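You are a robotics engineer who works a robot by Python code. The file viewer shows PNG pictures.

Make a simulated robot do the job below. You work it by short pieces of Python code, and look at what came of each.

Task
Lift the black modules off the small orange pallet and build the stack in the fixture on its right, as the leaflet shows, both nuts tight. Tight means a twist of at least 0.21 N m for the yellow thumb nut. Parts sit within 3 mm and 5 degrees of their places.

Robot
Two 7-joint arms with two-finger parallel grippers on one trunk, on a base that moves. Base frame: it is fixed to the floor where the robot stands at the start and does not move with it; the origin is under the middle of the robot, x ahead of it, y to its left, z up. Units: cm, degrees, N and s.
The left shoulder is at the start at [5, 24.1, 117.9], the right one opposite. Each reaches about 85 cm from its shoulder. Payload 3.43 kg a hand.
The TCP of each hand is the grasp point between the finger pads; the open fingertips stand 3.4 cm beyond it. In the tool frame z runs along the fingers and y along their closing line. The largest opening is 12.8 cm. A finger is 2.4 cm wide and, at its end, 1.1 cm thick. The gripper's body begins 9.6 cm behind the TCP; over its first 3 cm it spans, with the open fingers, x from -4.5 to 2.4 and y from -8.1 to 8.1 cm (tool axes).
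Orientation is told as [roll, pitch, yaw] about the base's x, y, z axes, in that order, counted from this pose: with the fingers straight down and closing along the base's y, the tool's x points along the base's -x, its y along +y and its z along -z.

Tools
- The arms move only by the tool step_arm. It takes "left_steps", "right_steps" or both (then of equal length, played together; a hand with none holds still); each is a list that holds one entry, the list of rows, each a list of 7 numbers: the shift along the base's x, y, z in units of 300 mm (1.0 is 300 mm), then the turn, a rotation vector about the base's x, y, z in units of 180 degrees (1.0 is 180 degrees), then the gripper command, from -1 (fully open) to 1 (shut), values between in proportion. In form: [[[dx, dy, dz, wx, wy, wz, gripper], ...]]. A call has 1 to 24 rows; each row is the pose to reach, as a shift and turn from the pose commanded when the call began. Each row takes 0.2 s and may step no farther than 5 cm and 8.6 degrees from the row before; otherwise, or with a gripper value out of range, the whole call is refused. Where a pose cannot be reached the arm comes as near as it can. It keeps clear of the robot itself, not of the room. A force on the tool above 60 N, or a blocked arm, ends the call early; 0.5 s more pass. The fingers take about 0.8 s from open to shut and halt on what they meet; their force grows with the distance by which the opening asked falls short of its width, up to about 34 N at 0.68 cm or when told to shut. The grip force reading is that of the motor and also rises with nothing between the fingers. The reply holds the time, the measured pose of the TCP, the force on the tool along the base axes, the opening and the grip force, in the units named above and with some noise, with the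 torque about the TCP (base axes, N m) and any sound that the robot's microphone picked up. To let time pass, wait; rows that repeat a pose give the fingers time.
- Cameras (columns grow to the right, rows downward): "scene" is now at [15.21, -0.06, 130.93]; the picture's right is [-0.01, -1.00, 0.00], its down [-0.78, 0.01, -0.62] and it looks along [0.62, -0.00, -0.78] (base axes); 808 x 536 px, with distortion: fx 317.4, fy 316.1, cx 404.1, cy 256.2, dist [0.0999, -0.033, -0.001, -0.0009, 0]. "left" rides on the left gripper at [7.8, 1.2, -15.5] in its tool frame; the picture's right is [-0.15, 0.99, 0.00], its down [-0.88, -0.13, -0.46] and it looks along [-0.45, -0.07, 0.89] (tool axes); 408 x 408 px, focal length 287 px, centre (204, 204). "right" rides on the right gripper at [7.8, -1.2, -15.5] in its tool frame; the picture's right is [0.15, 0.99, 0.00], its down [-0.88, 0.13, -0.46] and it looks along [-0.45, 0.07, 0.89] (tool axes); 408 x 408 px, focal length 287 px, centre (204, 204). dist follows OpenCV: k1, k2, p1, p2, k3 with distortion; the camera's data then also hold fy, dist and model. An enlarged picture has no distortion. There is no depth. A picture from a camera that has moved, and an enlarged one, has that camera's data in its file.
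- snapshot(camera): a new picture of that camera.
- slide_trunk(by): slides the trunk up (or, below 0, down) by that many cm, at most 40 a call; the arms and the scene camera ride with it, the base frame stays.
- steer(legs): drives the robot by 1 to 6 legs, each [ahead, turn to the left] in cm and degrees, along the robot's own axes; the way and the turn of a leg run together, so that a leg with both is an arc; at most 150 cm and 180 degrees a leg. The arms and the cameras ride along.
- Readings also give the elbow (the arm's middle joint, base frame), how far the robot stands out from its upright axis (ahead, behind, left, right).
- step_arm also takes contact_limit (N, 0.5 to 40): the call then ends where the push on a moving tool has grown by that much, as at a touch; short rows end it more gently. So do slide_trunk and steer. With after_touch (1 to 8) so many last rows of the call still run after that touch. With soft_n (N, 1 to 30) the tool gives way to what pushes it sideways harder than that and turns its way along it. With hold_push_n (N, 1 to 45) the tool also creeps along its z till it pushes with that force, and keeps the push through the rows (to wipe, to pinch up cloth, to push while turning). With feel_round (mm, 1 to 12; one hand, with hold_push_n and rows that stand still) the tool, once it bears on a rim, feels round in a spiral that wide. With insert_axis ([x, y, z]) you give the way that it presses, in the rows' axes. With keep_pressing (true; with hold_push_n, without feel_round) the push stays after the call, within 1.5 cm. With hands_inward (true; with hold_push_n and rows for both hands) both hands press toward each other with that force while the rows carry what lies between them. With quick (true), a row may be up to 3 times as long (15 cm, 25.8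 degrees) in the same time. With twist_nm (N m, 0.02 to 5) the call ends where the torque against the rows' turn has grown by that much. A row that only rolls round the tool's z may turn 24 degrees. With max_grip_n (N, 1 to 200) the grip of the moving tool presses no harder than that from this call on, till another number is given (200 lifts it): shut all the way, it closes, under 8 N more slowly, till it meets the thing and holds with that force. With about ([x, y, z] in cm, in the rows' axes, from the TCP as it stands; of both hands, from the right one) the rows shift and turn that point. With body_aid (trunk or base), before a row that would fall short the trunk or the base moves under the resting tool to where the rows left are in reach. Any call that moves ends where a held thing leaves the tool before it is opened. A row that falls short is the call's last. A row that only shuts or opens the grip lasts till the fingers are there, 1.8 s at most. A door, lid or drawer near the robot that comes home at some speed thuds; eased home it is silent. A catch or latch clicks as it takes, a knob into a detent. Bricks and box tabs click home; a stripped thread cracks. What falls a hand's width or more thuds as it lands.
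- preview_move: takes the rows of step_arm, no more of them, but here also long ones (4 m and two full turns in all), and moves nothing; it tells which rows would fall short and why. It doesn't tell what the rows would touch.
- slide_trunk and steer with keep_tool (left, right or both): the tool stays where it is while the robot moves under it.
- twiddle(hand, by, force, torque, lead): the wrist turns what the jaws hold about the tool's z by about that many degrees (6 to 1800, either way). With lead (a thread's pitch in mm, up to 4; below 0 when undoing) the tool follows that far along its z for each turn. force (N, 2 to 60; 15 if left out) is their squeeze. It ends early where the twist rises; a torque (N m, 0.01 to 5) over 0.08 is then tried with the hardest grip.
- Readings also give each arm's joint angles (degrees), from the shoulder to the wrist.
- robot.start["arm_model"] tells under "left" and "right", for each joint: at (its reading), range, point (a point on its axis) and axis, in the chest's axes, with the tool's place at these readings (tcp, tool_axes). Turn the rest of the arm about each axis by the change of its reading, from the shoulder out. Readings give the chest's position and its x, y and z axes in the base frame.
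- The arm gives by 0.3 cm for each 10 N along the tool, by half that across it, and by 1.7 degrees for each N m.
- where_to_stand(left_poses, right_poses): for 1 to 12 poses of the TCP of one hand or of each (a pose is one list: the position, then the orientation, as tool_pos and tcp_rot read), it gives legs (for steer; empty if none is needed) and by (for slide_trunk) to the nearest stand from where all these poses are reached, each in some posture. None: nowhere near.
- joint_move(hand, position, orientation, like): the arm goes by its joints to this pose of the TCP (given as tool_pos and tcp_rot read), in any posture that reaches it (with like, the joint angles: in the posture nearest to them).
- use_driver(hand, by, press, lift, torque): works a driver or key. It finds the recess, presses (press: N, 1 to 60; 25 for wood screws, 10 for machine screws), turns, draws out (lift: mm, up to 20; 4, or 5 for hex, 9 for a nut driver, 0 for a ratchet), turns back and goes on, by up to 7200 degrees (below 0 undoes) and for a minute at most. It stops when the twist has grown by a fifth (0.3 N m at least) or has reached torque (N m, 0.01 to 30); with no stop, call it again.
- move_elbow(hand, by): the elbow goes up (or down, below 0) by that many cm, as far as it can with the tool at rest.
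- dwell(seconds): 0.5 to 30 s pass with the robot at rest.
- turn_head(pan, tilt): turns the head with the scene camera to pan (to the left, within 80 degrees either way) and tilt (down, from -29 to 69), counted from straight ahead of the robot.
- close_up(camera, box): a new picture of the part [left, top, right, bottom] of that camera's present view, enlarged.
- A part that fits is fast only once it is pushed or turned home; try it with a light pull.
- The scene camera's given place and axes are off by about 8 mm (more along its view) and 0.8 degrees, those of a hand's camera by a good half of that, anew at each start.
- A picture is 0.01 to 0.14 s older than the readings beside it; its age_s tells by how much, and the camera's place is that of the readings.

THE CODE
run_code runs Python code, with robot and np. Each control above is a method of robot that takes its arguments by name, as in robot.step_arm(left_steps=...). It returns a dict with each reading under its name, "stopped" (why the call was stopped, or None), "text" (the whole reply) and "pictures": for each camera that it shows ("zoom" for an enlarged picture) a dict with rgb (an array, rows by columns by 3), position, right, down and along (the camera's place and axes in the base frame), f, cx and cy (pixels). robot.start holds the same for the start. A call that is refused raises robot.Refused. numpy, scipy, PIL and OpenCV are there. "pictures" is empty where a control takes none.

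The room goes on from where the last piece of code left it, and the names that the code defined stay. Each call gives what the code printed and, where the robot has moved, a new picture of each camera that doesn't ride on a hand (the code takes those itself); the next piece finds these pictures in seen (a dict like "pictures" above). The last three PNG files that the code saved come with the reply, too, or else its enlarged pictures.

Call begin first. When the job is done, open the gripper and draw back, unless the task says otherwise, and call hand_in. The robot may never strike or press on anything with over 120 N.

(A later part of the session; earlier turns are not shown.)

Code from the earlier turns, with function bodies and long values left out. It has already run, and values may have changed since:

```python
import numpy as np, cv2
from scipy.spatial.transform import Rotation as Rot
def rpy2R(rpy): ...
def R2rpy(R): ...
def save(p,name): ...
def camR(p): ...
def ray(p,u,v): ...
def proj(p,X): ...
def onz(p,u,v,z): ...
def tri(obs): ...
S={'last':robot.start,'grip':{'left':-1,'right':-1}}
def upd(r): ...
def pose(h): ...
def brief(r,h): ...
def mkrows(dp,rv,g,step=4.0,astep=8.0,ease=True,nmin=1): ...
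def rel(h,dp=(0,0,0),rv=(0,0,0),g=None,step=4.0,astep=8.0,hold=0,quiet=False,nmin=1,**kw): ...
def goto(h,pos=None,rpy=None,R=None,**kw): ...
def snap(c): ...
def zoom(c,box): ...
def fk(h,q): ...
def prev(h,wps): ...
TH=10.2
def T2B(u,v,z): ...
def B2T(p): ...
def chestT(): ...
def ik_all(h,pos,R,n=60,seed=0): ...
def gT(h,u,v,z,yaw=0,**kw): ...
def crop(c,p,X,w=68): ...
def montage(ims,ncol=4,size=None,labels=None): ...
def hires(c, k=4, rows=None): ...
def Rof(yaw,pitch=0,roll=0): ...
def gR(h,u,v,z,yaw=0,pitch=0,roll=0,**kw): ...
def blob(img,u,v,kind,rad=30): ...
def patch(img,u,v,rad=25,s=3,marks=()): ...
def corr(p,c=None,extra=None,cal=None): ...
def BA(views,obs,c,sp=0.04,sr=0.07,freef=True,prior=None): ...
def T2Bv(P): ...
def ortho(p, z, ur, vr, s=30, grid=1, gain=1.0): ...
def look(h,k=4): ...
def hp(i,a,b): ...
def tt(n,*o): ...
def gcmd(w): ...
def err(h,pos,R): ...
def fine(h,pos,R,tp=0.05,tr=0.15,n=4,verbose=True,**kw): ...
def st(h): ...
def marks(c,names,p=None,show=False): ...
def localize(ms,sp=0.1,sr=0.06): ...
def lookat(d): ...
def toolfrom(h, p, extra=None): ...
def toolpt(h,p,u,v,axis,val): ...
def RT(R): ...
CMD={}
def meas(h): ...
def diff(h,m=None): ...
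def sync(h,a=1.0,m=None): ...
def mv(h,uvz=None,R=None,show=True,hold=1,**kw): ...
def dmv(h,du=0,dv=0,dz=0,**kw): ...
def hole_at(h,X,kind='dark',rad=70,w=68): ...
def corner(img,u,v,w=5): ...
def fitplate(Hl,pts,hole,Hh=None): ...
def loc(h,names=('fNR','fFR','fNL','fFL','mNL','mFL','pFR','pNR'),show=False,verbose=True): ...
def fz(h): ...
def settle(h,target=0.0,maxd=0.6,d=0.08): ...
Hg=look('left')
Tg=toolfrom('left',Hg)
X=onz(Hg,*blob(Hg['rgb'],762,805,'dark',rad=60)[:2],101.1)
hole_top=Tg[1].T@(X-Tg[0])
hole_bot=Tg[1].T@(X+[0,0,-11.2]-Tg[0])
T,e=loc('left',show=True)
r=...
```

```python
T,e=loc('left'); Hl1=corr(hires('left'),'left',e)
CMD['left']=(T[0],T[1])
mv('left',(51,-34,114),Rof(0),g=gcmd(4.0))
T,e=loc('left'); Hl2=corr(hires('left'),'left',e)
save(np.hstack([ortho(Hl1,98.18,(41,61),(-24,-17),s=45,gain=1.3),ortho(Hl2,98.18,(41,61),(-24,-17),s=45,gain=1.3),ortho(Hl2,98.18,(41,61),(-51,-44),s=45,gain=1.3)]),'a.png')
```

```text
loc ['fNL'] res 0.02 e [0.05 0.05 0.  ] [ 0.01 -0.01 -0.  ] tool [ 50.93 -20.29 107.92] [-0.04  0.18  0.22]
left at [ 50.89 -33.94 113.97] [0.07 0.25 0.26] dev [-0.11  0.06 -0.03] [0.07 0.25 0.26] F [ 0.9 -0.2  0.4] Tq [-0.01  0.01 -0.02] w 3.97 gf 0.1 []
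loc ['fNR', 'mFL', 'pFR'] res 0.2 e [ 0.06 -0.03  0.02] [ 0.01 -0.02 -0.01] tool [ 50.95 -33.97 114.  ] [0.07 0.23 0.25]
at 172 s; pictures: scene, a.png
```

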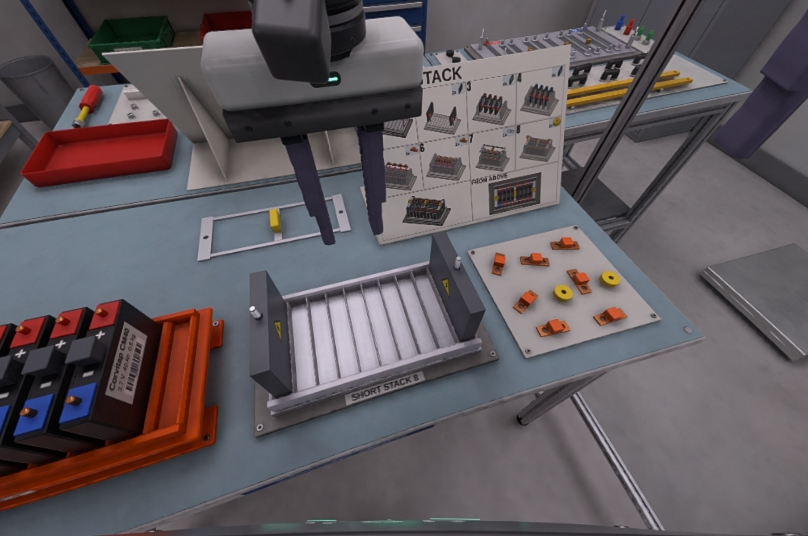

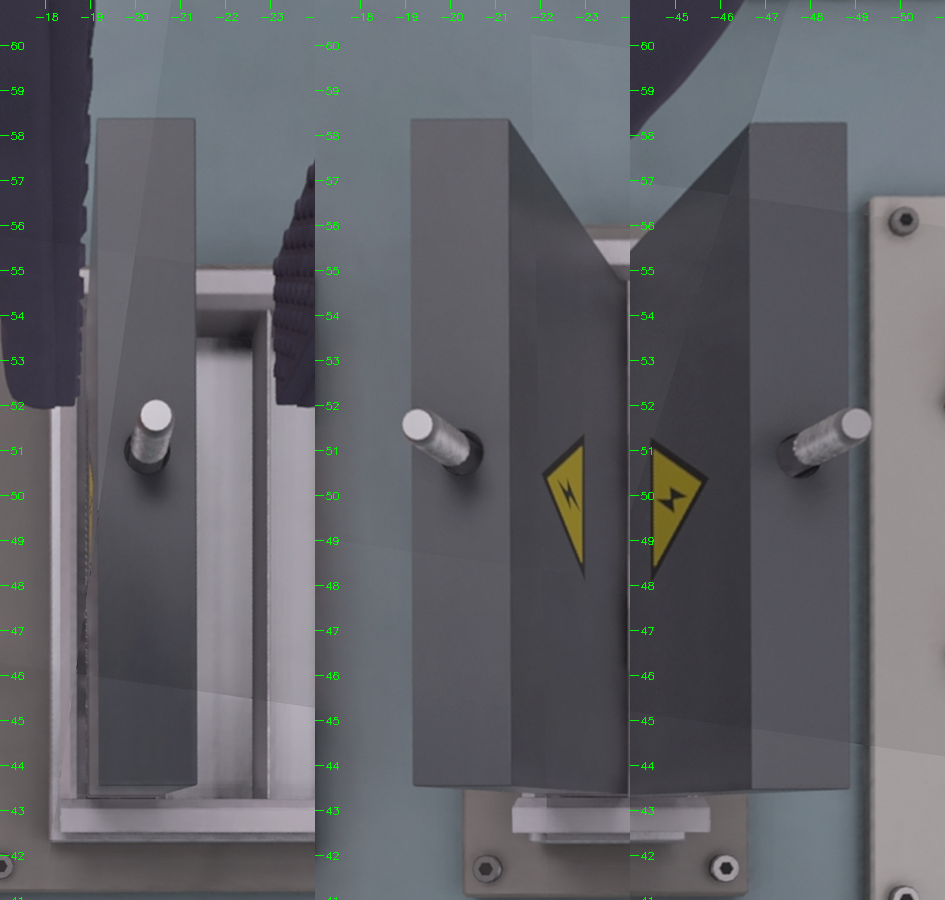

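```python
CMD['left']=(T[0],CMD['left'][1])
MV=[-3.25+3.8*k for k in range(8)]; PK=[-33.995+3.1*(3.5-k) for k in range(8)]
mv('left',(52,-15,110),Rof(-90))
mv('left',(50.9,MV[0],106),hold=2); print(S['last']['left_joint angles'])
Hl=look('left'); save(Hl,'a.png'); save(ortho(Hl,98.85,(42,60),(-7,5),s=50),'b.png')
```

```text
left at [ 51.86 -15.17 109.99] [  0.15   0.09 -89.94] dev [-0.14 -0.17 -0.01] [ 0.09 -0.15  0.06] F [0.6 0.2 0. ] Tq [ 0.03  0.   -0.01] w 3.97 gf 0.1 []
left at [ 50.65  -3.29 105.83] [  0.18   0.16 -89.99] dev [-0.25 -0.04 -0.17] [ 0.16 -0.18  0.01] F [ 0.4  0.5 -0. ] Tq [ 0.01 -0.02  0.  ] w 3.97 gf 0.0 []
[93.4, 87.1, -77.4, 134.4, 101.3, -101.3, -25.2]
at 176 s; pictures: scene, a.png, b.png
```

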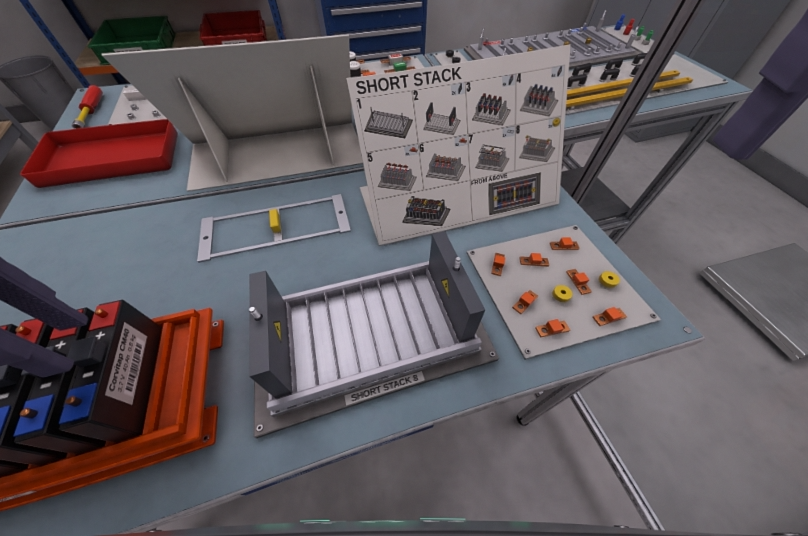

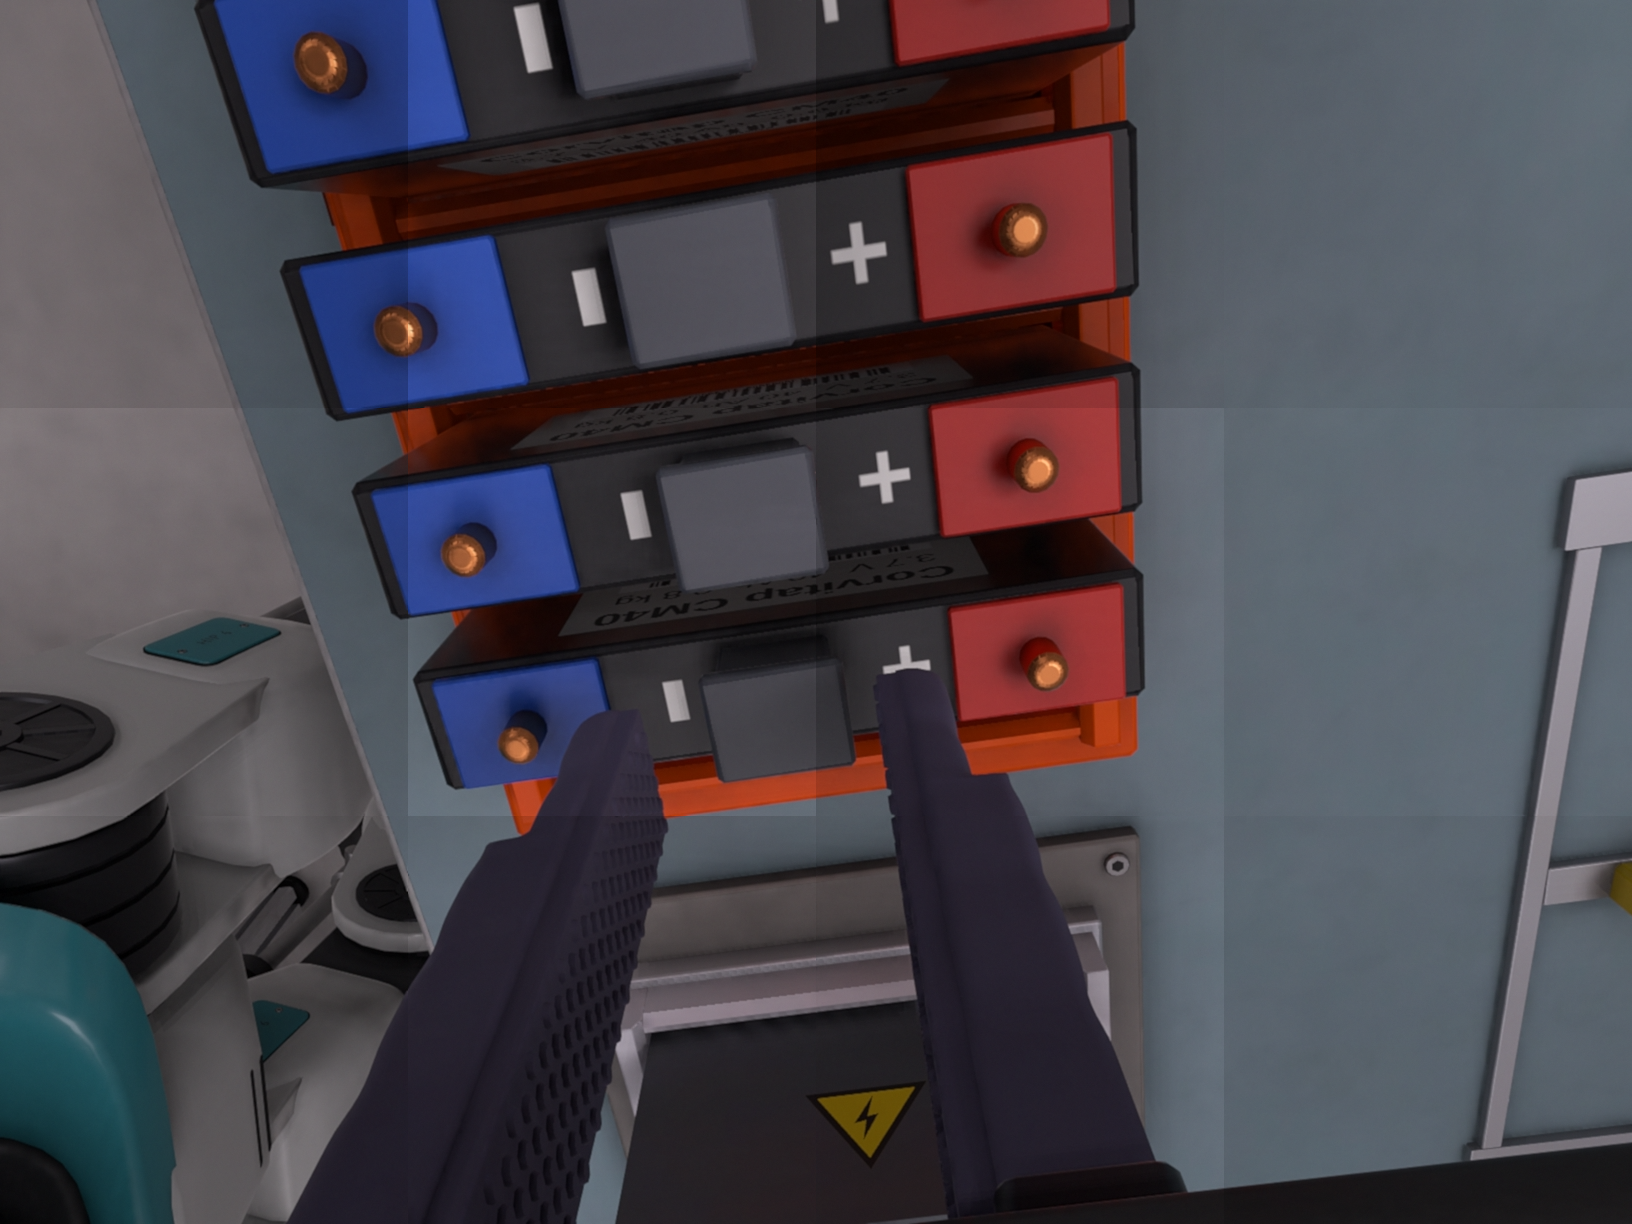

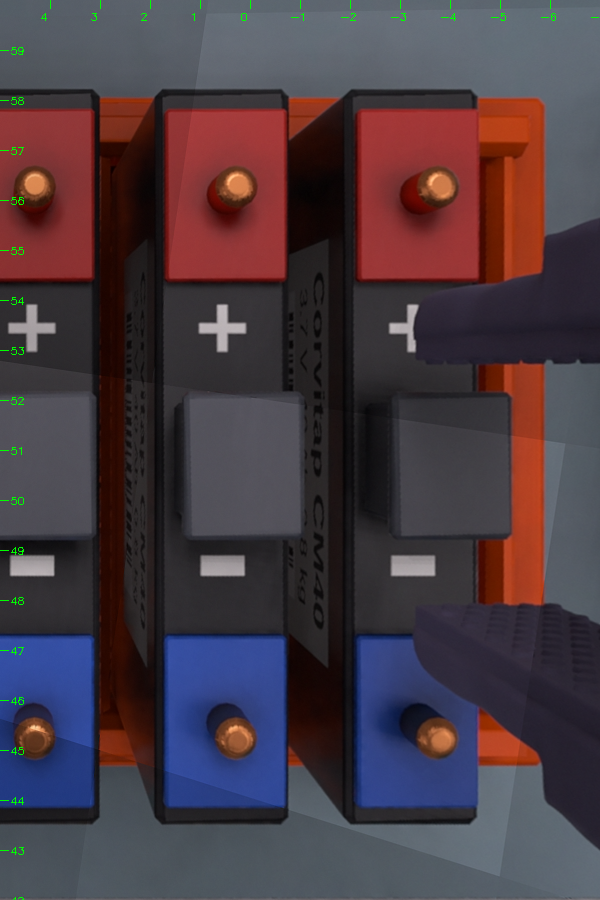

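```python
def pads(Hp,z,uc,vc,s=50,show=None):
    ur=(uc-8,uc+8); vr=(vc-1.7,vc+1.7)
    im=ortho(Hp,z,ur,vr,s=s,grid=0); a=cv2.GaussianBlur(im,(0,0),1).astype(float)+1
    R_,G_,B_=a[...,0],a[...,1],a[...,2]; out={}
    masks={'blue':(B_/R_>1.7)&(B_>55),'red':(R_/G_>1.6)&(B_/G_>0.8)&(R_>70)}
    for end,sl in (('far',(uc+5.9,uc+6.75)),('near',(uc-6.75,uc-5.9))):
        r0,r1=int((ur[1]-sl[1])*s),int((ur[1]-sl[0])*s)
        col=max(masks,key=lambda k:masks[k][r0:r1].sum()); m=masks[col].astype(np.uint8)
        m=cv2.morphologyEx(m,cv2.MORPH_OPEN,np.ones((3,3),np.uint8))
        n,l=cv2.connectedComponents(m); ids=l[r0:r1,l.shape[1]//2-20:l.shape[1]//2+20]; mm=l==np.bincount(ids[ids>0]).argmax()
        rows=[np.flatnonzero(mm[r]) for r in range(r0,r1)]; rows=[x for x in rows if len(x)]
        vl=vr[1]-np.median([x[0] for x in rows])/s; vr_=vr[1]-(np.median([x[-1] for x in rows])+1)/s
        cols=[np.flatnonzero(mm[:,c]) for c in range(mm.shape[1])]; cols=[x for x in cols if len(x)>20]
        ue=ur[1]-np.median([x[0] for x in cols])/s if end=='far' else ur[1]-(np.median([x[-1] for x in cols])+1)/s
        out[end]=(col,ue,(vl+vr_)/2,vl-vr_)
    u=(out['far'][1]+out['near'][1])/2; v=(out['far'][2]+out['near'][2])/2
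    yaw=np.degrees((out['far'][2]-out['near'][2])/12.65)
    info=dict(u=round(u,3),v=round(v,3),yaw=round(yaw,2),L=round(out['far'][1]-out['near'][1],2),w=(round(out['far'][3],2),round(out['near'][3],2)),near=out['near'][0])
    return {k:(float(x) if isinstance(x,np.floating) else x) for k,x in info.items()}
m=pads(Hl,98.85,50.9,MV[0]); print(m, pads(Hl,98.85,50.9,MV[1]))
def fingeroff(R): return B2T(R@np.array([0.08,0.05,0]))
CMD['left']=(toolfrom('left',Hl)[0],CMD['left'][1]); o=fingeroff(CMD['left'][1])
mv('left',(m['u']-o[0],m['v']-o[1],104.9))
r=dmv('left',0,0,-2.45,contact_limit=4,step=0.5,hold=2)
if not r['stopped']:
    mv('left',g=gcmd(2.7),hold=2)
    mv('left',g=1,hold=3)
    Hg=look('left'); Tg=toolfrom('left',Hg); m=pads(Hg,98.85,50.9,MV[0]); print(m)
    cen=Tg[1].T@(T2B(m['u'],m['v'],98.85)-Tg[0]); Rrel=Tg[1].T@Rot.from_euler('z',TH+m['yaw'],degrees=True).as_matrix(); print(cen)
    dmv('left',0,0,1.0,step=0.5,hold=2)
    dmv('left',0,0,4.0,step=1.5,hold=2)
    Hl=look('left'); save(np.hstack([Hg['rgb'][500:1000,300:1200],Hl['rgb'][500:1000,300:1200]]),'a.png')
```

```text
{'u': 50.84, 'v': -3.335, 'yaw': -0.14, 'L': 14.0, 'w': (np.float64(2.44), np.float64(2.46)), 'near': 'blue'} {'u': 50.83, 'v': 0.485, 'yaw': -0.05, 'L': 14.02, 'w': (np.float64(2.46), np.float64(2.48)), 'near': 'blue'}
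left at [ 51.02  -3.49 105.14] [  0.12   0.16 -89.85] dev [ 0.23 -0.07  0.24] [ 0.17 -0.12  0.15] F [-0.7  0.3  0.2] Tq [-0.01 -0.03 -0.03] w 3.97 gf 0.2 []
left at [ 50.88  -3.61 102.51] [  0.09   0.26 -89.95] dev [ 0.09 -0.2   0.06] [ 0.26 -0.09  0.05] F [ 0.1  0.3 -0. ] Tq [-0.01  0.    0.02] w 3.97 gf 0.1 []
left at [ 50.85  -3.61 102.52] [  0.06   0.26 -89.97] dev [ 0.06 -0.19  0.07] [ 0.26 -0.06  0.03] F [ 0.1  0.  -0.1] Tq [0.01 0.07 0.  ] w 2.7 gf 1.5 []
left at [ 50.89  -3.52 102.61] [ -0.11   0.19 -89.98] dev [ 0.1  -0.11  0.16] [0.19 0.11 0.02] F [-2.   0.4  0. ] Tq [-0.03  0.01  0.01] w 2.68 gf 33.2 []
{'u': 50.88, 'v': -3.45, 'yaw': 0.09, 'L': 14.12, 'w': (np.float64(2.46), np.float64(2.46)), 'near': 'blue'}
[ 0.06 -0.    3.76]
left at [ 50.97  -3.35 103.58] [ -0.05   0.13 -89.99] dev [0.18 0.07 0.13] [0.13 0.05 0.01] F [-0.1  0.1 -7.4] Tq [-0.01  0.   -0.03] w 2.68 gf 33.1 []
left at [ 51.02  -3.53 107.58] [  0.08   0.13 -89.87] dev [ 0.23 -0.12  0.13] [ 0.13 -0.08  0.13] F [ 0.1  0.4 -7.2] Tq [-0.02 -0.02  0.01] w 2.68 gf 33.3 []
at 183 s; pictures: scene, a.png
```

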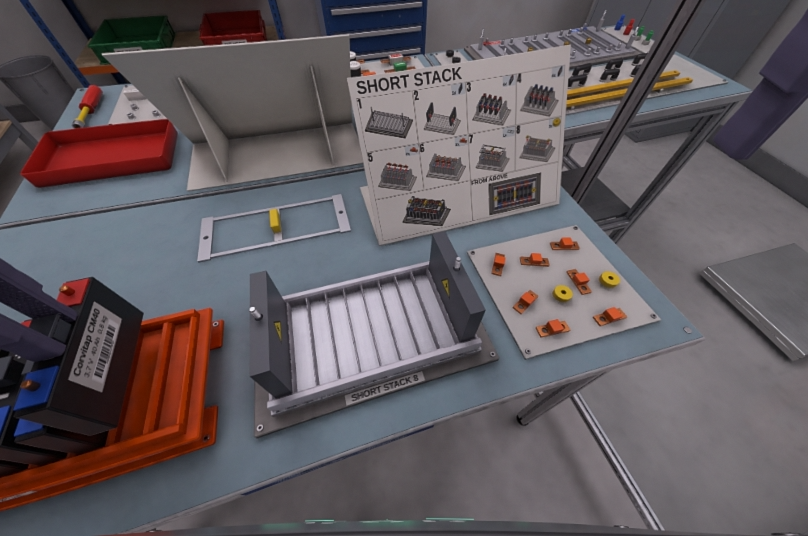

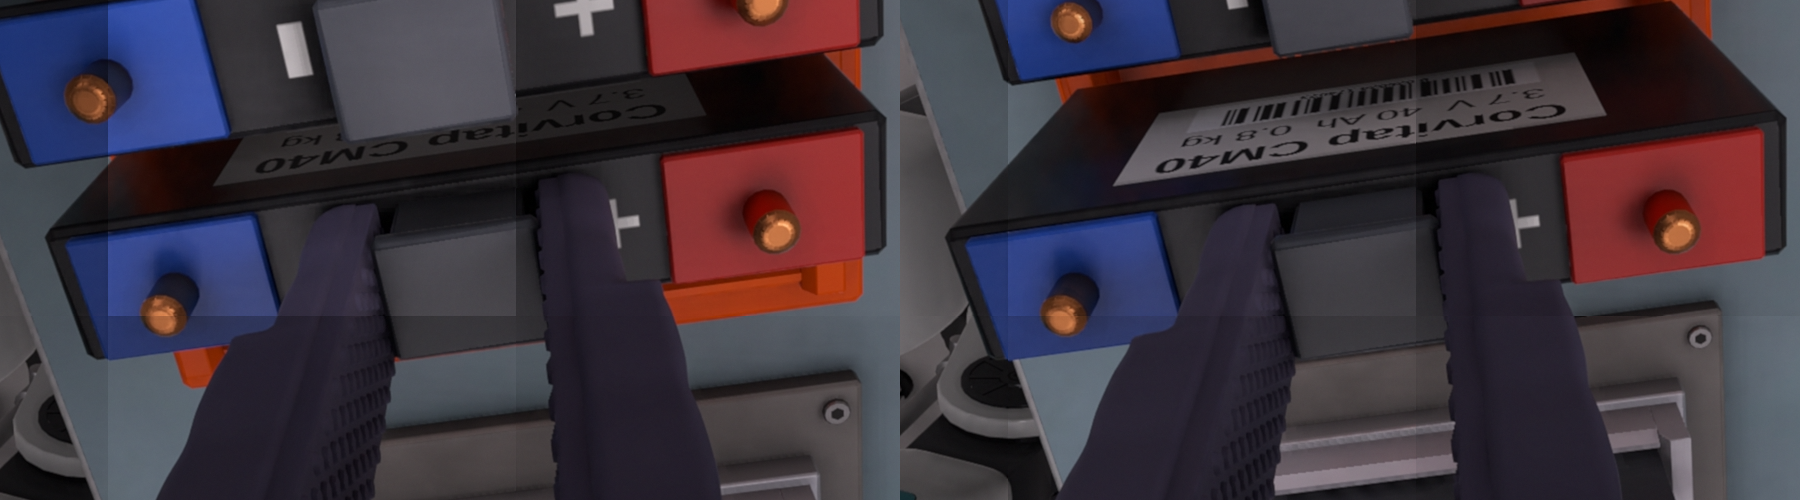

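```python
ALL=('fNR','fFR','fNL','fFL','mNL','mFL','pFR','pNR','rodL','rodR')
def modpose(T,cen,Rrel):
    Rw=T[1]@Rrel; top=T[0]+T[1]@cen; bot=top-Rw[:,2]*8.9
    e=Rot.from_matrix(Rot.from_euler('z',-TH,degrees=True).as_matrix()@Rw).as_euler('xyz',degrees=True); return B2T(top),B2T(bot),e
k=6
for a in [(53,-12,109),(53,-14,115.5),(50.9,PK[k],115.5),(50.9,PK[k],103.6)]:
    r=mv('left',a,step=2.5,hold=2)
    if r['stopped']: break
T,e=loc('left',ALL,show=True); print(modpose(T,cen,Rrel),PK[k])
Hl=corr(hires('left'),'left',e); save(Hl,'a.png')
save(ortho(Hl,89,(42,60),(PK[k]-3,PK[k]+12),s=50),'b.png')
```

```text
left at [ 53.17 -12.21 109.13] [ -0.04   0.28 -89.92] dev [ 0.17 -0.21  0.13] [0.28 0.04 0.08] F [ 0.  -0.8 -8. ] Tq [-0.01 -0.01 -0.02] w 2.68 gf 32.9 []
left at [ 53.12 -14.17 115.65] [ -0.1    0.19 -90.03] dev [ 0.12 -0.17  0.15] [ 0.19  0.1  -0.03] F [ 0.  -0.1 -7.4] Tq [ 0.01 -0.03  0.02] w 2.68 gf 32.7 []
left at [ 51.22 -41.88 115.64] [  0.03   0.2  -89.98] dev [ 0.32 -0.13  0.14] [ 0.2  -0.03  0.02] F [ 0.3 -1.2 -8. ] Tq [-0.03 -0.    0.03] w 2.68 gf 32.6 []
left at [ 51.15 -41.92 103.69] [ -0.08   0.23 -89.99] dev [ 0.25 -0.18  0.09] [0.23 0.08 0.01] F [-0.1 -0.2 -8.6] Tq [-0.   -0.01 -0.03] w 2.68 gf 33.5 []
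loc ['rodR'] res 0.01 e [-0.04 -0.02  0.02] [-0.  0. -0.] tool [ 51.11 -41.94 103.71] [ -0.08   0.22 -89.99]
(array([ 51.1 , -41.87,  99.95]), array([ 51.11, -41.86,  91.05]), array([ 0.03, -0.03,  0.08])) -41.745
at 190 s; pictures: scene, m.png, a.png, b.png
```

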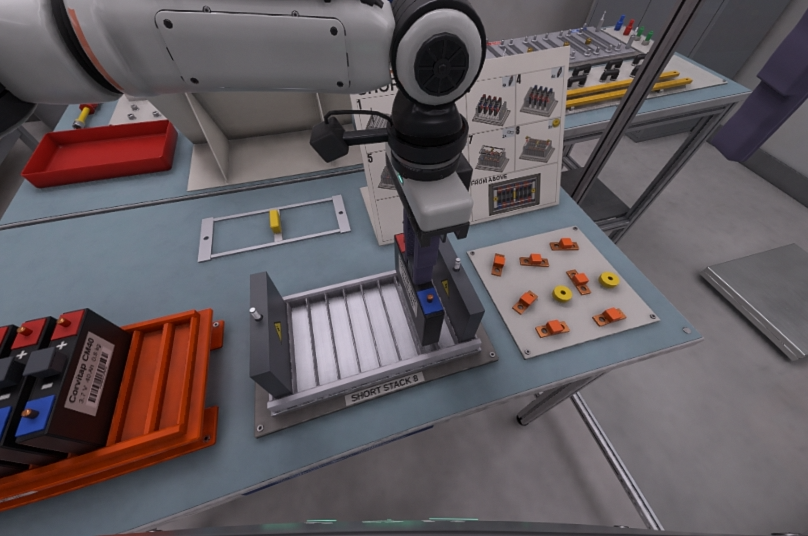

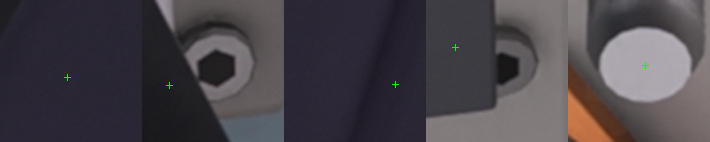

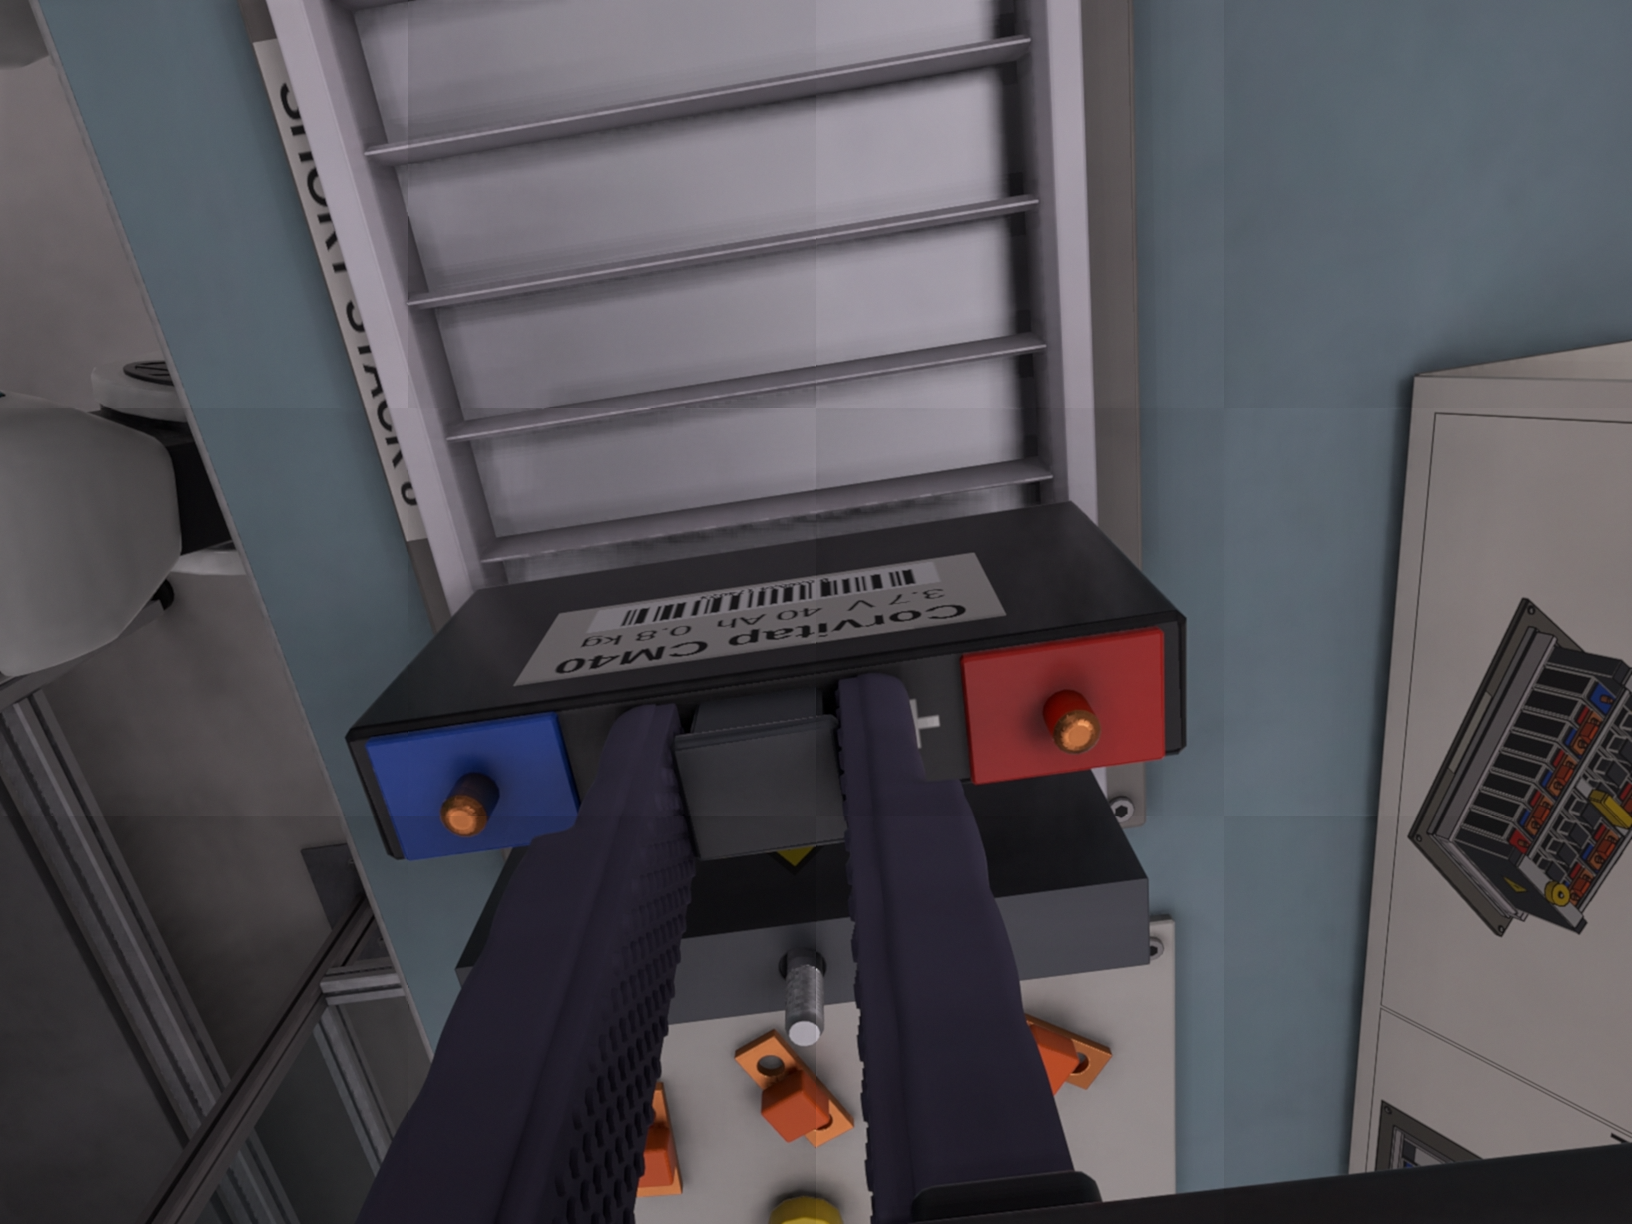

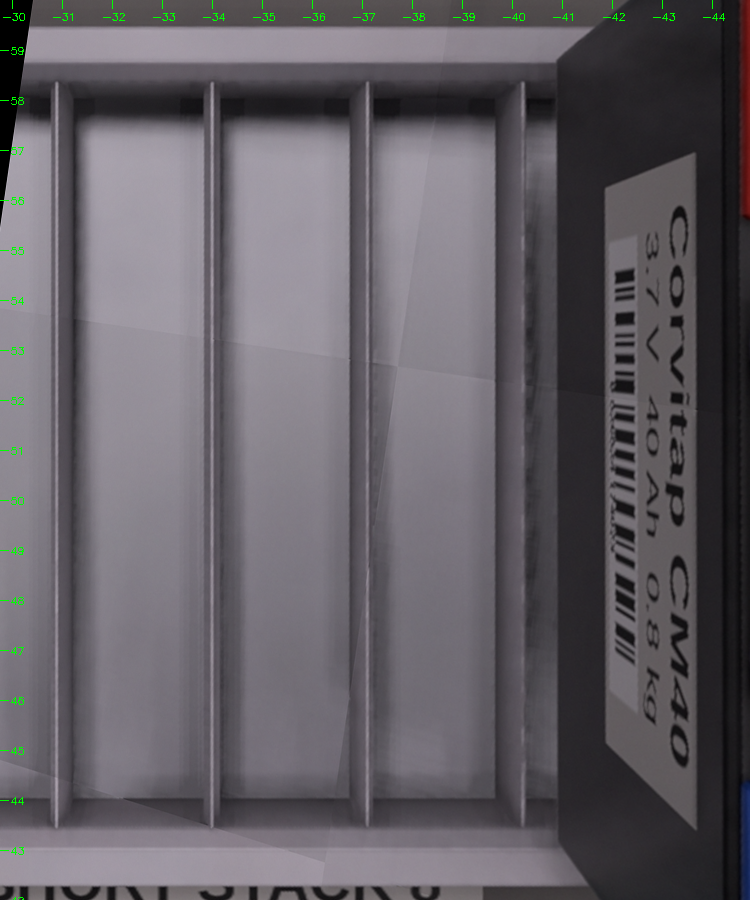

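```python
def place_mod(k,T):
    top,bot,e=modpose(T,cen,Rrel); CMD['left']=(T[0],CMD['left'][1])
    c=0.7*bot+0.3*top
    dmv('left',50.9-c[0],PK[k]-c[1],-0.6,hold=1,show=False)
    zf=B2T(T[0])[2]-(top[2]-95.93)
    r=dmv('left',0,0,zf+0.15-B2T(CMD['left'][0])[2],contact_limit=6,step=0.4,hold=2)
    if r['stopped'] and B2T(CMD['left'][0])[2]>zf+0.6: print('caught early'); return False
    if not settle('left',-3,maxd=0.7,d=0.1): return False
    mv('left',g=gcmd(4.0),hold=2)
    dmv('left',0,0,6.5,step=2,show=False)
    T,e=loc('left',ALL,verbose=False); Hl=corr(hires('left'),'left',e); print('placed',pads(Hl,95.93,50.9,PK[k]),PK[k]); CMD['left']=(T[0],CMD['left'][1])
    save(Hl,'a.png'); return True
print(place_mod(6,T))
```

```text
left at [ 51.05 -41.78  99.96] [  0.09  -0.32 -90.  ] dev [0.14 0.04 0.13] [-0.32 -0.09  0.  ] F [ 0.  -2.5 -7.4] Tq [-0.28 -0.04 -0.01] w 2.68 gf 32.8 []
left at [ 50.91 -41.89  99.86] [  0.02  -0.15 -90.04] dev [ 0.01 -0.06  0.42] [-0.15 -0.02 -0.04] F [ 1.8 -1.6  0.4] Tq [-0.13  0.08 -0.04] w 2.68 gf 32.8 []
settled after 0.4 fz 0.41 z 99.44
left at [ 50.92 -41.89  99.86] [  0.02  -0.17 -90.06] dev [ 0.01 -0.07  0.43] [-0.17 -0.02 -0.06] F [-0.1  0.2 -1.1] Tq [-0.02 -0.03  0.03] w 3.98 gf 0.0 []
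placed {'u': 50.93, 'v': -41.855, 'yaw': -0.09, 'L': 14.1, 'w': (np.float64(2.52), np.float64(2.48)), 'near': 'blue'} -41.745
True
at 199 s; pictures: scene, a.png
```

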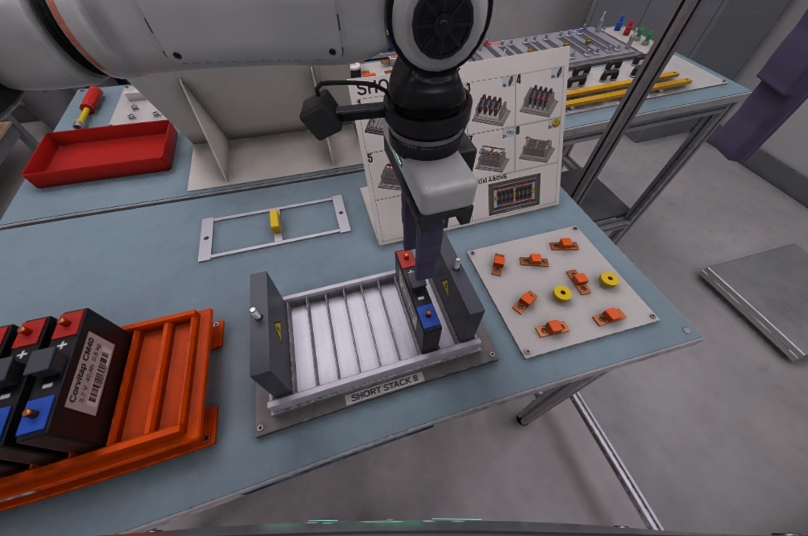

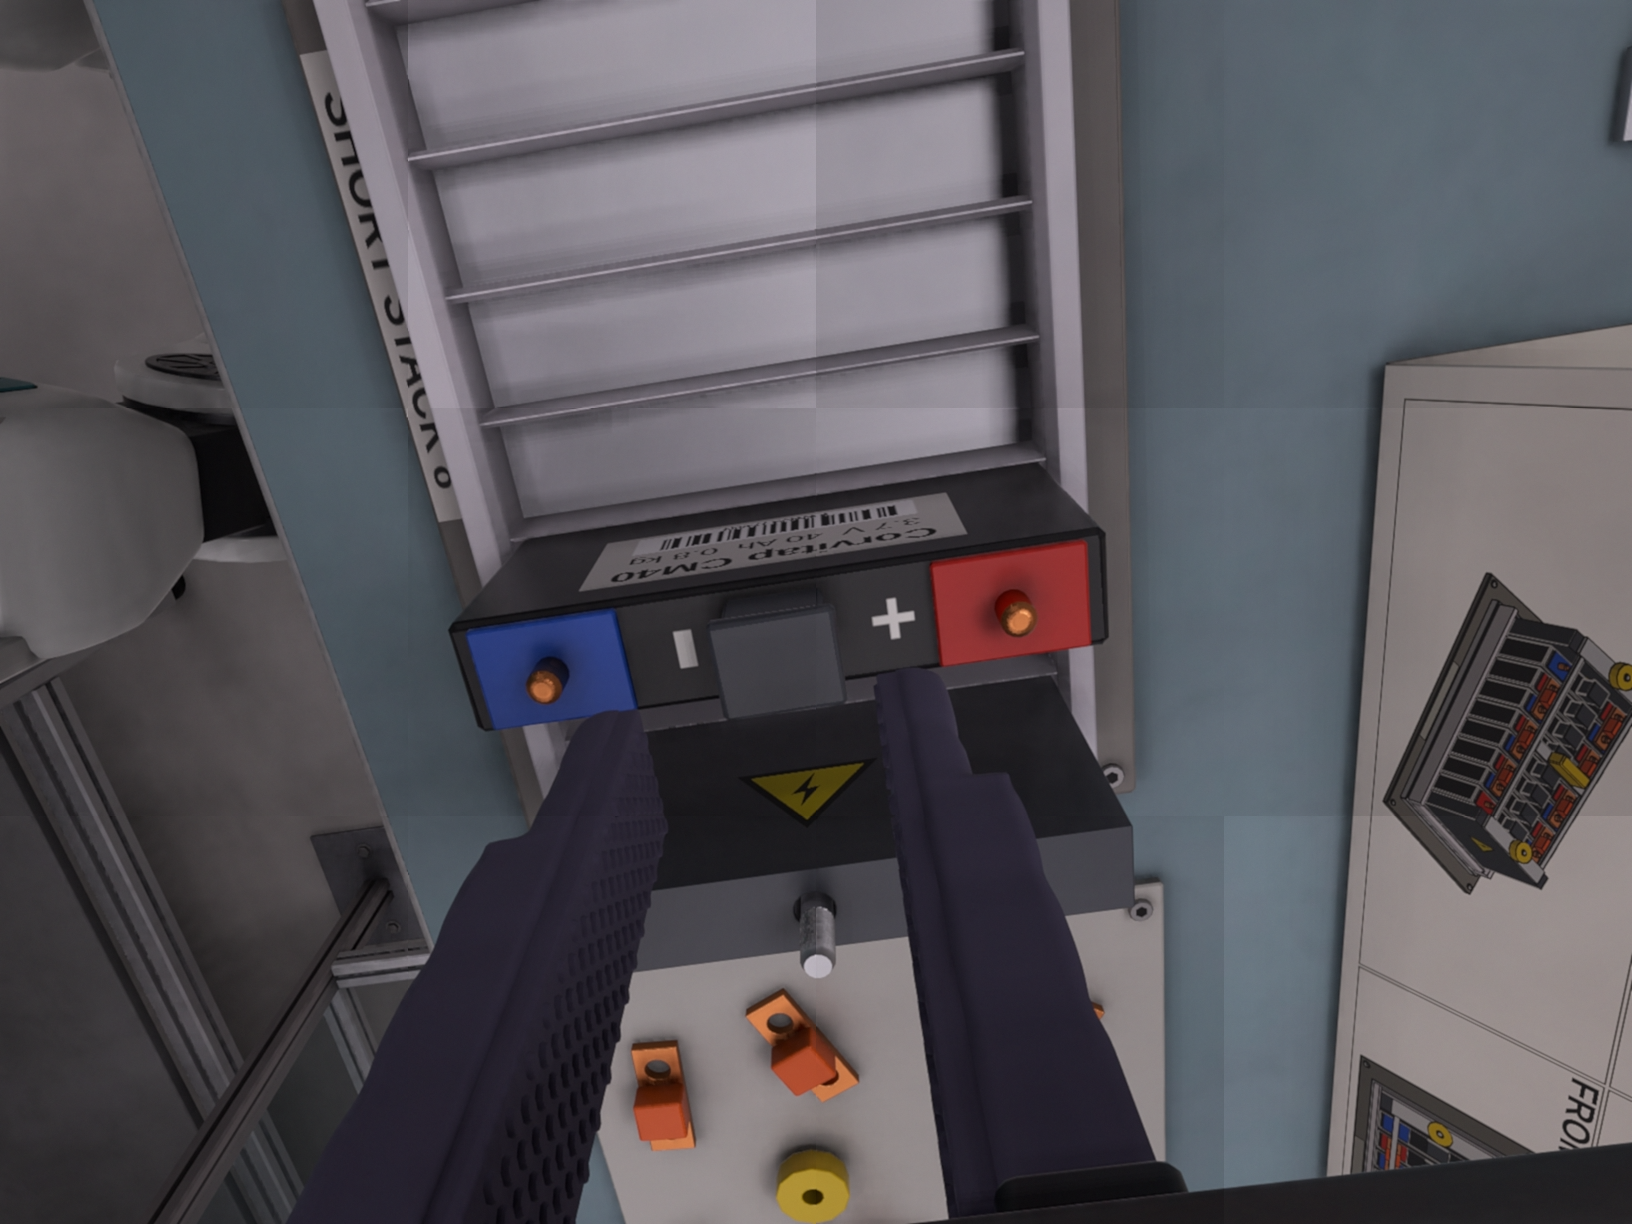

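```python
T,e=loc('left',ALL); Ha=corr(hires('left'),'left',e)
mv('left',(51,-28,112),Rof(-90))
T,e=loc('left',ALL); Hb=corr(hires('left'),'left',e)
mv('left',(51,-13,112),Rof(-90))
T,e=loc('left',ALL); Hc=corr(hires('left'),'left',e)
save(np.hstack([ortho(x,97.38,(42,60),(-45,-39),s=60) for x in (Ha,Hb,Hc)]),'a.png')
```

```text
loc ['mFL', 'rodR'] res 0.17 e [ 0.02 -0.08 -0.02] [-0.04 -0.   -0.02] tool [ 50.83 -41.85 106.01] [  0.01  -0.1  -90.05]
left at [ 51.   -27.98 112.06] [  0.2   -0.2  -89.98] dev [-0.    0.02  0.06] [-0.2  -0.2   0.02] F [ 0.2 -0.8 -0.1] Tq [-0.01  0.05  0.01] w 3.98 gf 0.0 []
loc ['fNR', 'rodL', 'rodR'] res 0.48 e [ 0.04  0.02 -0.02] [-0.02  0.09 -0.03] tool [ 51.01 -27.96 112.05] [  0.11  -0.21 -90.01]
left at [ 51.27 -13.01 111.96] [  0.1   -0.16 -89.96] dev [ 0.27 -0.01 -0.04] [-0.16 -0.1   0.04] F [-0.7 -0.5  0.5] Tq [ 0.02 -0.03  0.  ] w 3.98 gf 0.0 []
loc [] res 0.0 e [0. 0. 0.] [0. 0. 0.] tool [ 51.27 -13.01 111.96] [  0.1   -0.16 -89.96]
at 202 s; pictures: scene, a.png
```

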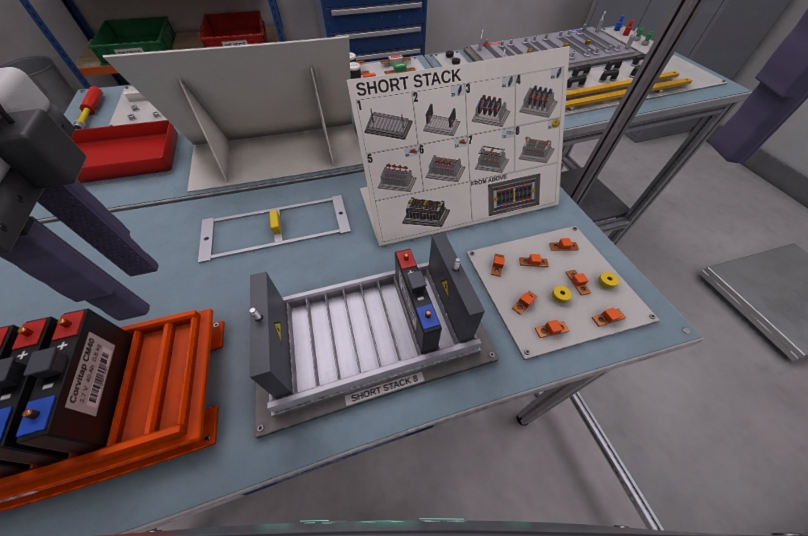

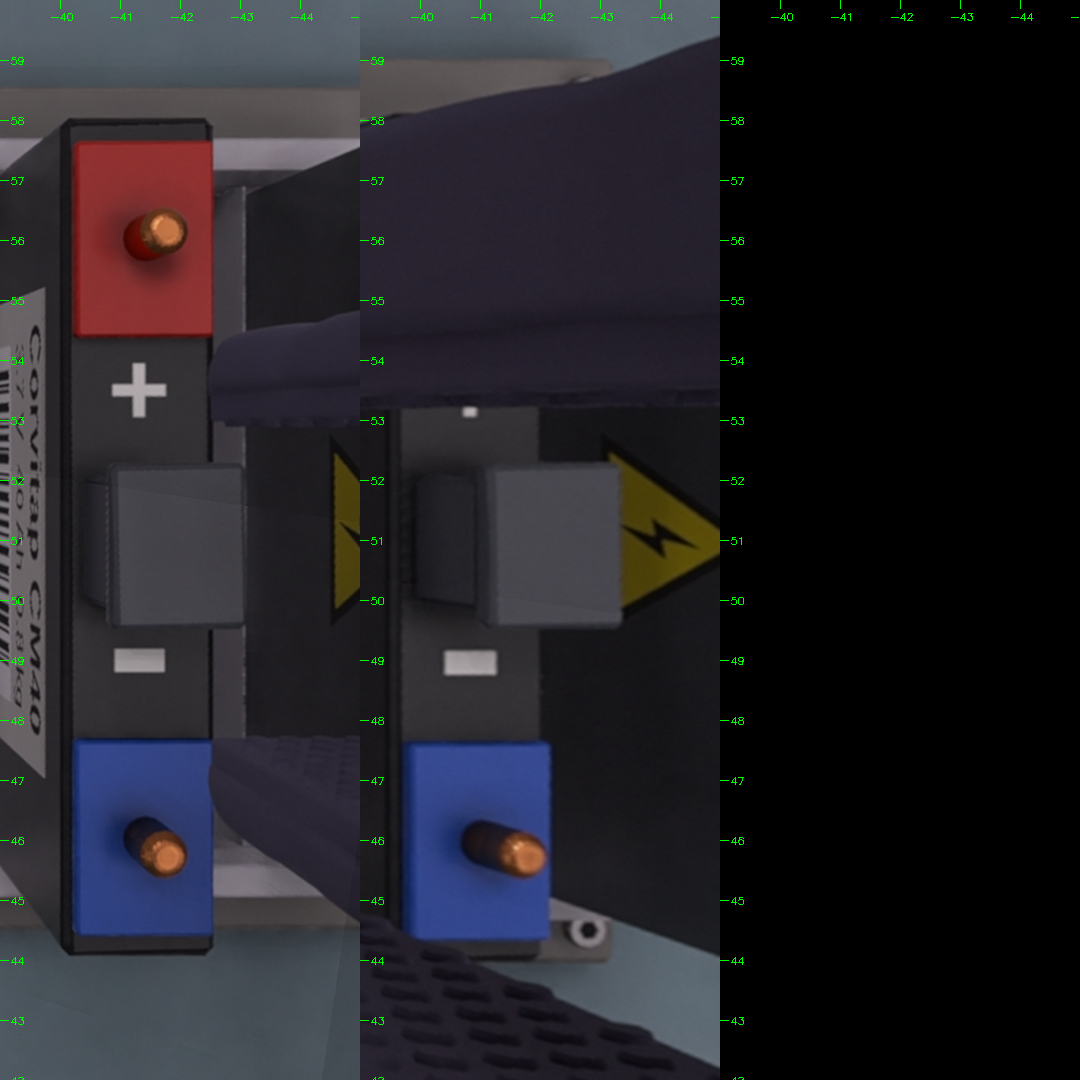

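```python
def pick_mod(j,yaw):
    global cen,Rrel,Hg
    mv('left',(50.9,MV[j],106),Rof(yaw),hold=2,g=gcmd(4.0),show=False)
    Hl=look('left'); m=pads(Hl,98.9,50.9,MV[j]); print('pallet',m)
    assert abs(m['u']-50.9)<0.4 and abs(m['v']-MV[j])<0.4 and m['near']=='blue'
    T=toolfrom('left',Hl); CMD['left']=(T[0],CMD['left'][1]); o=fingeroff(CMD['left'][1])
    mv('left',(m['u']-o[0],m['v']-o[1],104.9),show=False)
    r=dmv('left',0,0,-2.4,contact_limit=4,step=0.5,hold=2,show=False)
    if r['stopped']: return False
    mv('left',g=gcmd(2.7),hold=2,show=False)
    r=mv('left',g=1,hold=3)
    if not 2.5<r['left_grip_width']<2.8: return False
    Hg=look('left'); Tg=toolfrom('left',Hg); m=pads(Hg,98.9,50.9,MV[j])
    cen=Tg[1].T@(T2B(m['u'],m['v'],98.9)-Tg[0]); Rrel=Tg[1].T@Rot.from_euler('z',TH+m['yaw']+(180 if yaw>0 else 0),degrees=True).as_matrix(); print('in hand',m,cen)
    dmv('left',0,0,1.0,step=0.5,hold=1,show=False)
    dmv('left',0,0,4.5,step=1.5,hold=2)
    return fz('left')<-5.5
def carry_mod(k,rev):
    if rev:
        mv('left',(52,-2,108.5),step=2.5,show=False)
        mv('left',R=Rof(0),astep=12,show=False); mv('left',R=Rof(-90),astep=12,show=False)
    for a in [(53,-12,109),(53,-14,115.5),(50.9,PK[k],115.5)]:
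        r=mv('left',a,step=2.5,hold=1,show=False)
        if r['stopped']: return None
    if rev:
        # line up high, before going down between neighbours
        r=mv('left',(50.9,PK[k],114.5),hold=2,show=False)
    else: r=mv('left',(50.9,PK[k],103.6 if k>0 else 114.5),step=2.5,hold=2,show=False)
    T,e=loc('left',ALL); print(modpose(T,cen,Rrel),PK[k]); return T
def place_mod(k,T,bias=-0.05):
    top,bot,e=modpose(T,cen,Rrel); CMD['left']=(T[0],CMD['left'][1])
    c=0.7*bot+0.3*top
    dmv('left',50.9-c[0],PK[k]+bias-c[1],-0.5,hold=1,show=False)
    if B2T(T[0])[2]>106:
        r=dmv('left',0,0,103.4-B2T(CMD['left'][0])[2],contact_limit=5,step=0.5,hold=2)
        if r['stopped']: return False
        T,e=loc('left',ALL); top,bot,e=modpose(T,cen,Rrel); print(top,bot,e); c=0.7*bot+0.3*top
        CMD['left']=(T[0],CMD['left'][1]); dmv('left',0.7*(50.9-c[0]),0.7*(PK[k]+bias-c[1]),-0.4,hold=1,show=False)
    zf=B2T(T[0])[2]-(top[2]-96.03)
    r=dmv('left',0,0,zf+0.1-B2T(CMD['left'][0])[2],contact_limit=6,step=0.4,hold=2)
    if r['stopped'] and B2T(CMD['left'][0])[2]>zf+0.6: print('caught early'); return False
    if not settle('left',-3,maxd=0.7,d=0.1): return False
    mv('left',g=gcmd(4.0),hold=2)
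    dmv('left',0,0,6.5,step=2,show=False)
    T,e=loc('left',ALL,verbose=False); Hl=corr(hires('left'),'left',e); print('placed',pads(Hl,96.0,50.9,PK[k]),PK[k]); CMD['left']=(T[0],CMD['left'][1])
    save(cv2.resize(Hl['rgb'],None,fx=.5,fy=.5,interpolation=cv2.INTER_AREA),'a.png'); return True
def do_mod(j,k,rev):
    if B2T(CMD['left'][0])[1]<-14: mv('left',(52,-12,107.5),Rof(-90),show=False)
    if rev:
        mv('left',(52,-2,107.5),Rof(-90),show=False); mv('left',R=Rof(0),astep=20,show=False); mv('left',R=Rof(90),astep=20,show=False)
    if not pick_mod(j,90 if rev else -90): print('pick failed'); return False
    T=carry_mod(k,rev)
    if T is None: return False
    return place_mod(k,T)
print(do_mod(1,4,False))
```

```text
pallet {'u': 50.91, 'v': 0.45, 'yaw': 0.0, 'L': 14.1, 'w': (np.float64(2.44), np.float64(2.48)), 'near': 'blue'}
left at [ 50.8    0.31 102.5 ] [ -0.08   0.06 -90.11] dev [-0.06 -0.06  0.  ] [ 0.06  0.08 -0.11] F [0.3 0.3 0.9] Tq [0.   0.01 0.02] w 2.68 gf 33.7 []
in hand {'u': 50.81, 'v': 0.405, 'yaw': 0.05, 'L': 14.1, 'w': (np.float64(2.44), np.float64(2.46)), 'near': 'blue'} [0.09 0.01 3.6 ]
left at [ 51.     0.46 107.84] [ -0.02   0.04 -90.05] dev [ 0.14  0.09 -0.16] [ 0.04  0.02 -0.05] F [-0.1  0.2 -7.1] Tq [-0.03  0.01 -0.04] w 2.68 gf 32.5 []
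loc ['fFR'] res 0.02 e [-0.02  0.02 -0.02] [ 0.01  0.01 -0.  ] tool [ 50.86 -35.69 103.57] [ -0.08   0.02 -90.03]
(array([ 50.87, -35.6 ,  99.96]), array([ 50.87, -35.61,  91.06]), array([-0.04,  0.  ,  0.13])) -35.544999999999995
left at [ 50.86 -35.53  99.74] [ -0.07  -0.48 -90.08] dev [-0.03  0.15  0.  ] [-0.48  0.07 -0.08] F [-0.6 -2.4 -7.2] Tq [-0.24 -0.01  0.03] w 2.68 gf 33.1 []
settled after 0.3 fz -0.93 z 99.43
left at [ 51.08 -35.67  99.7 ] [ -0.03  -0.05 -90.02] dev [0.18 0.01 0.26] [-0.05  0.03 -0.02] F [-0.3  0.  -1.4] Tq [ 0.   -0.03 -0.01] w 3.97 gf 0.2 []
placed {'u': 50.93, 'v': -35.625, 'yaw': -0.09, 'L': 14.06, 'w': (np.float64(2.5), np.float64(2.5)), 'near': 'blue'} -35.544999999999995
True
at 225 s; pictures: scene, a.png
```

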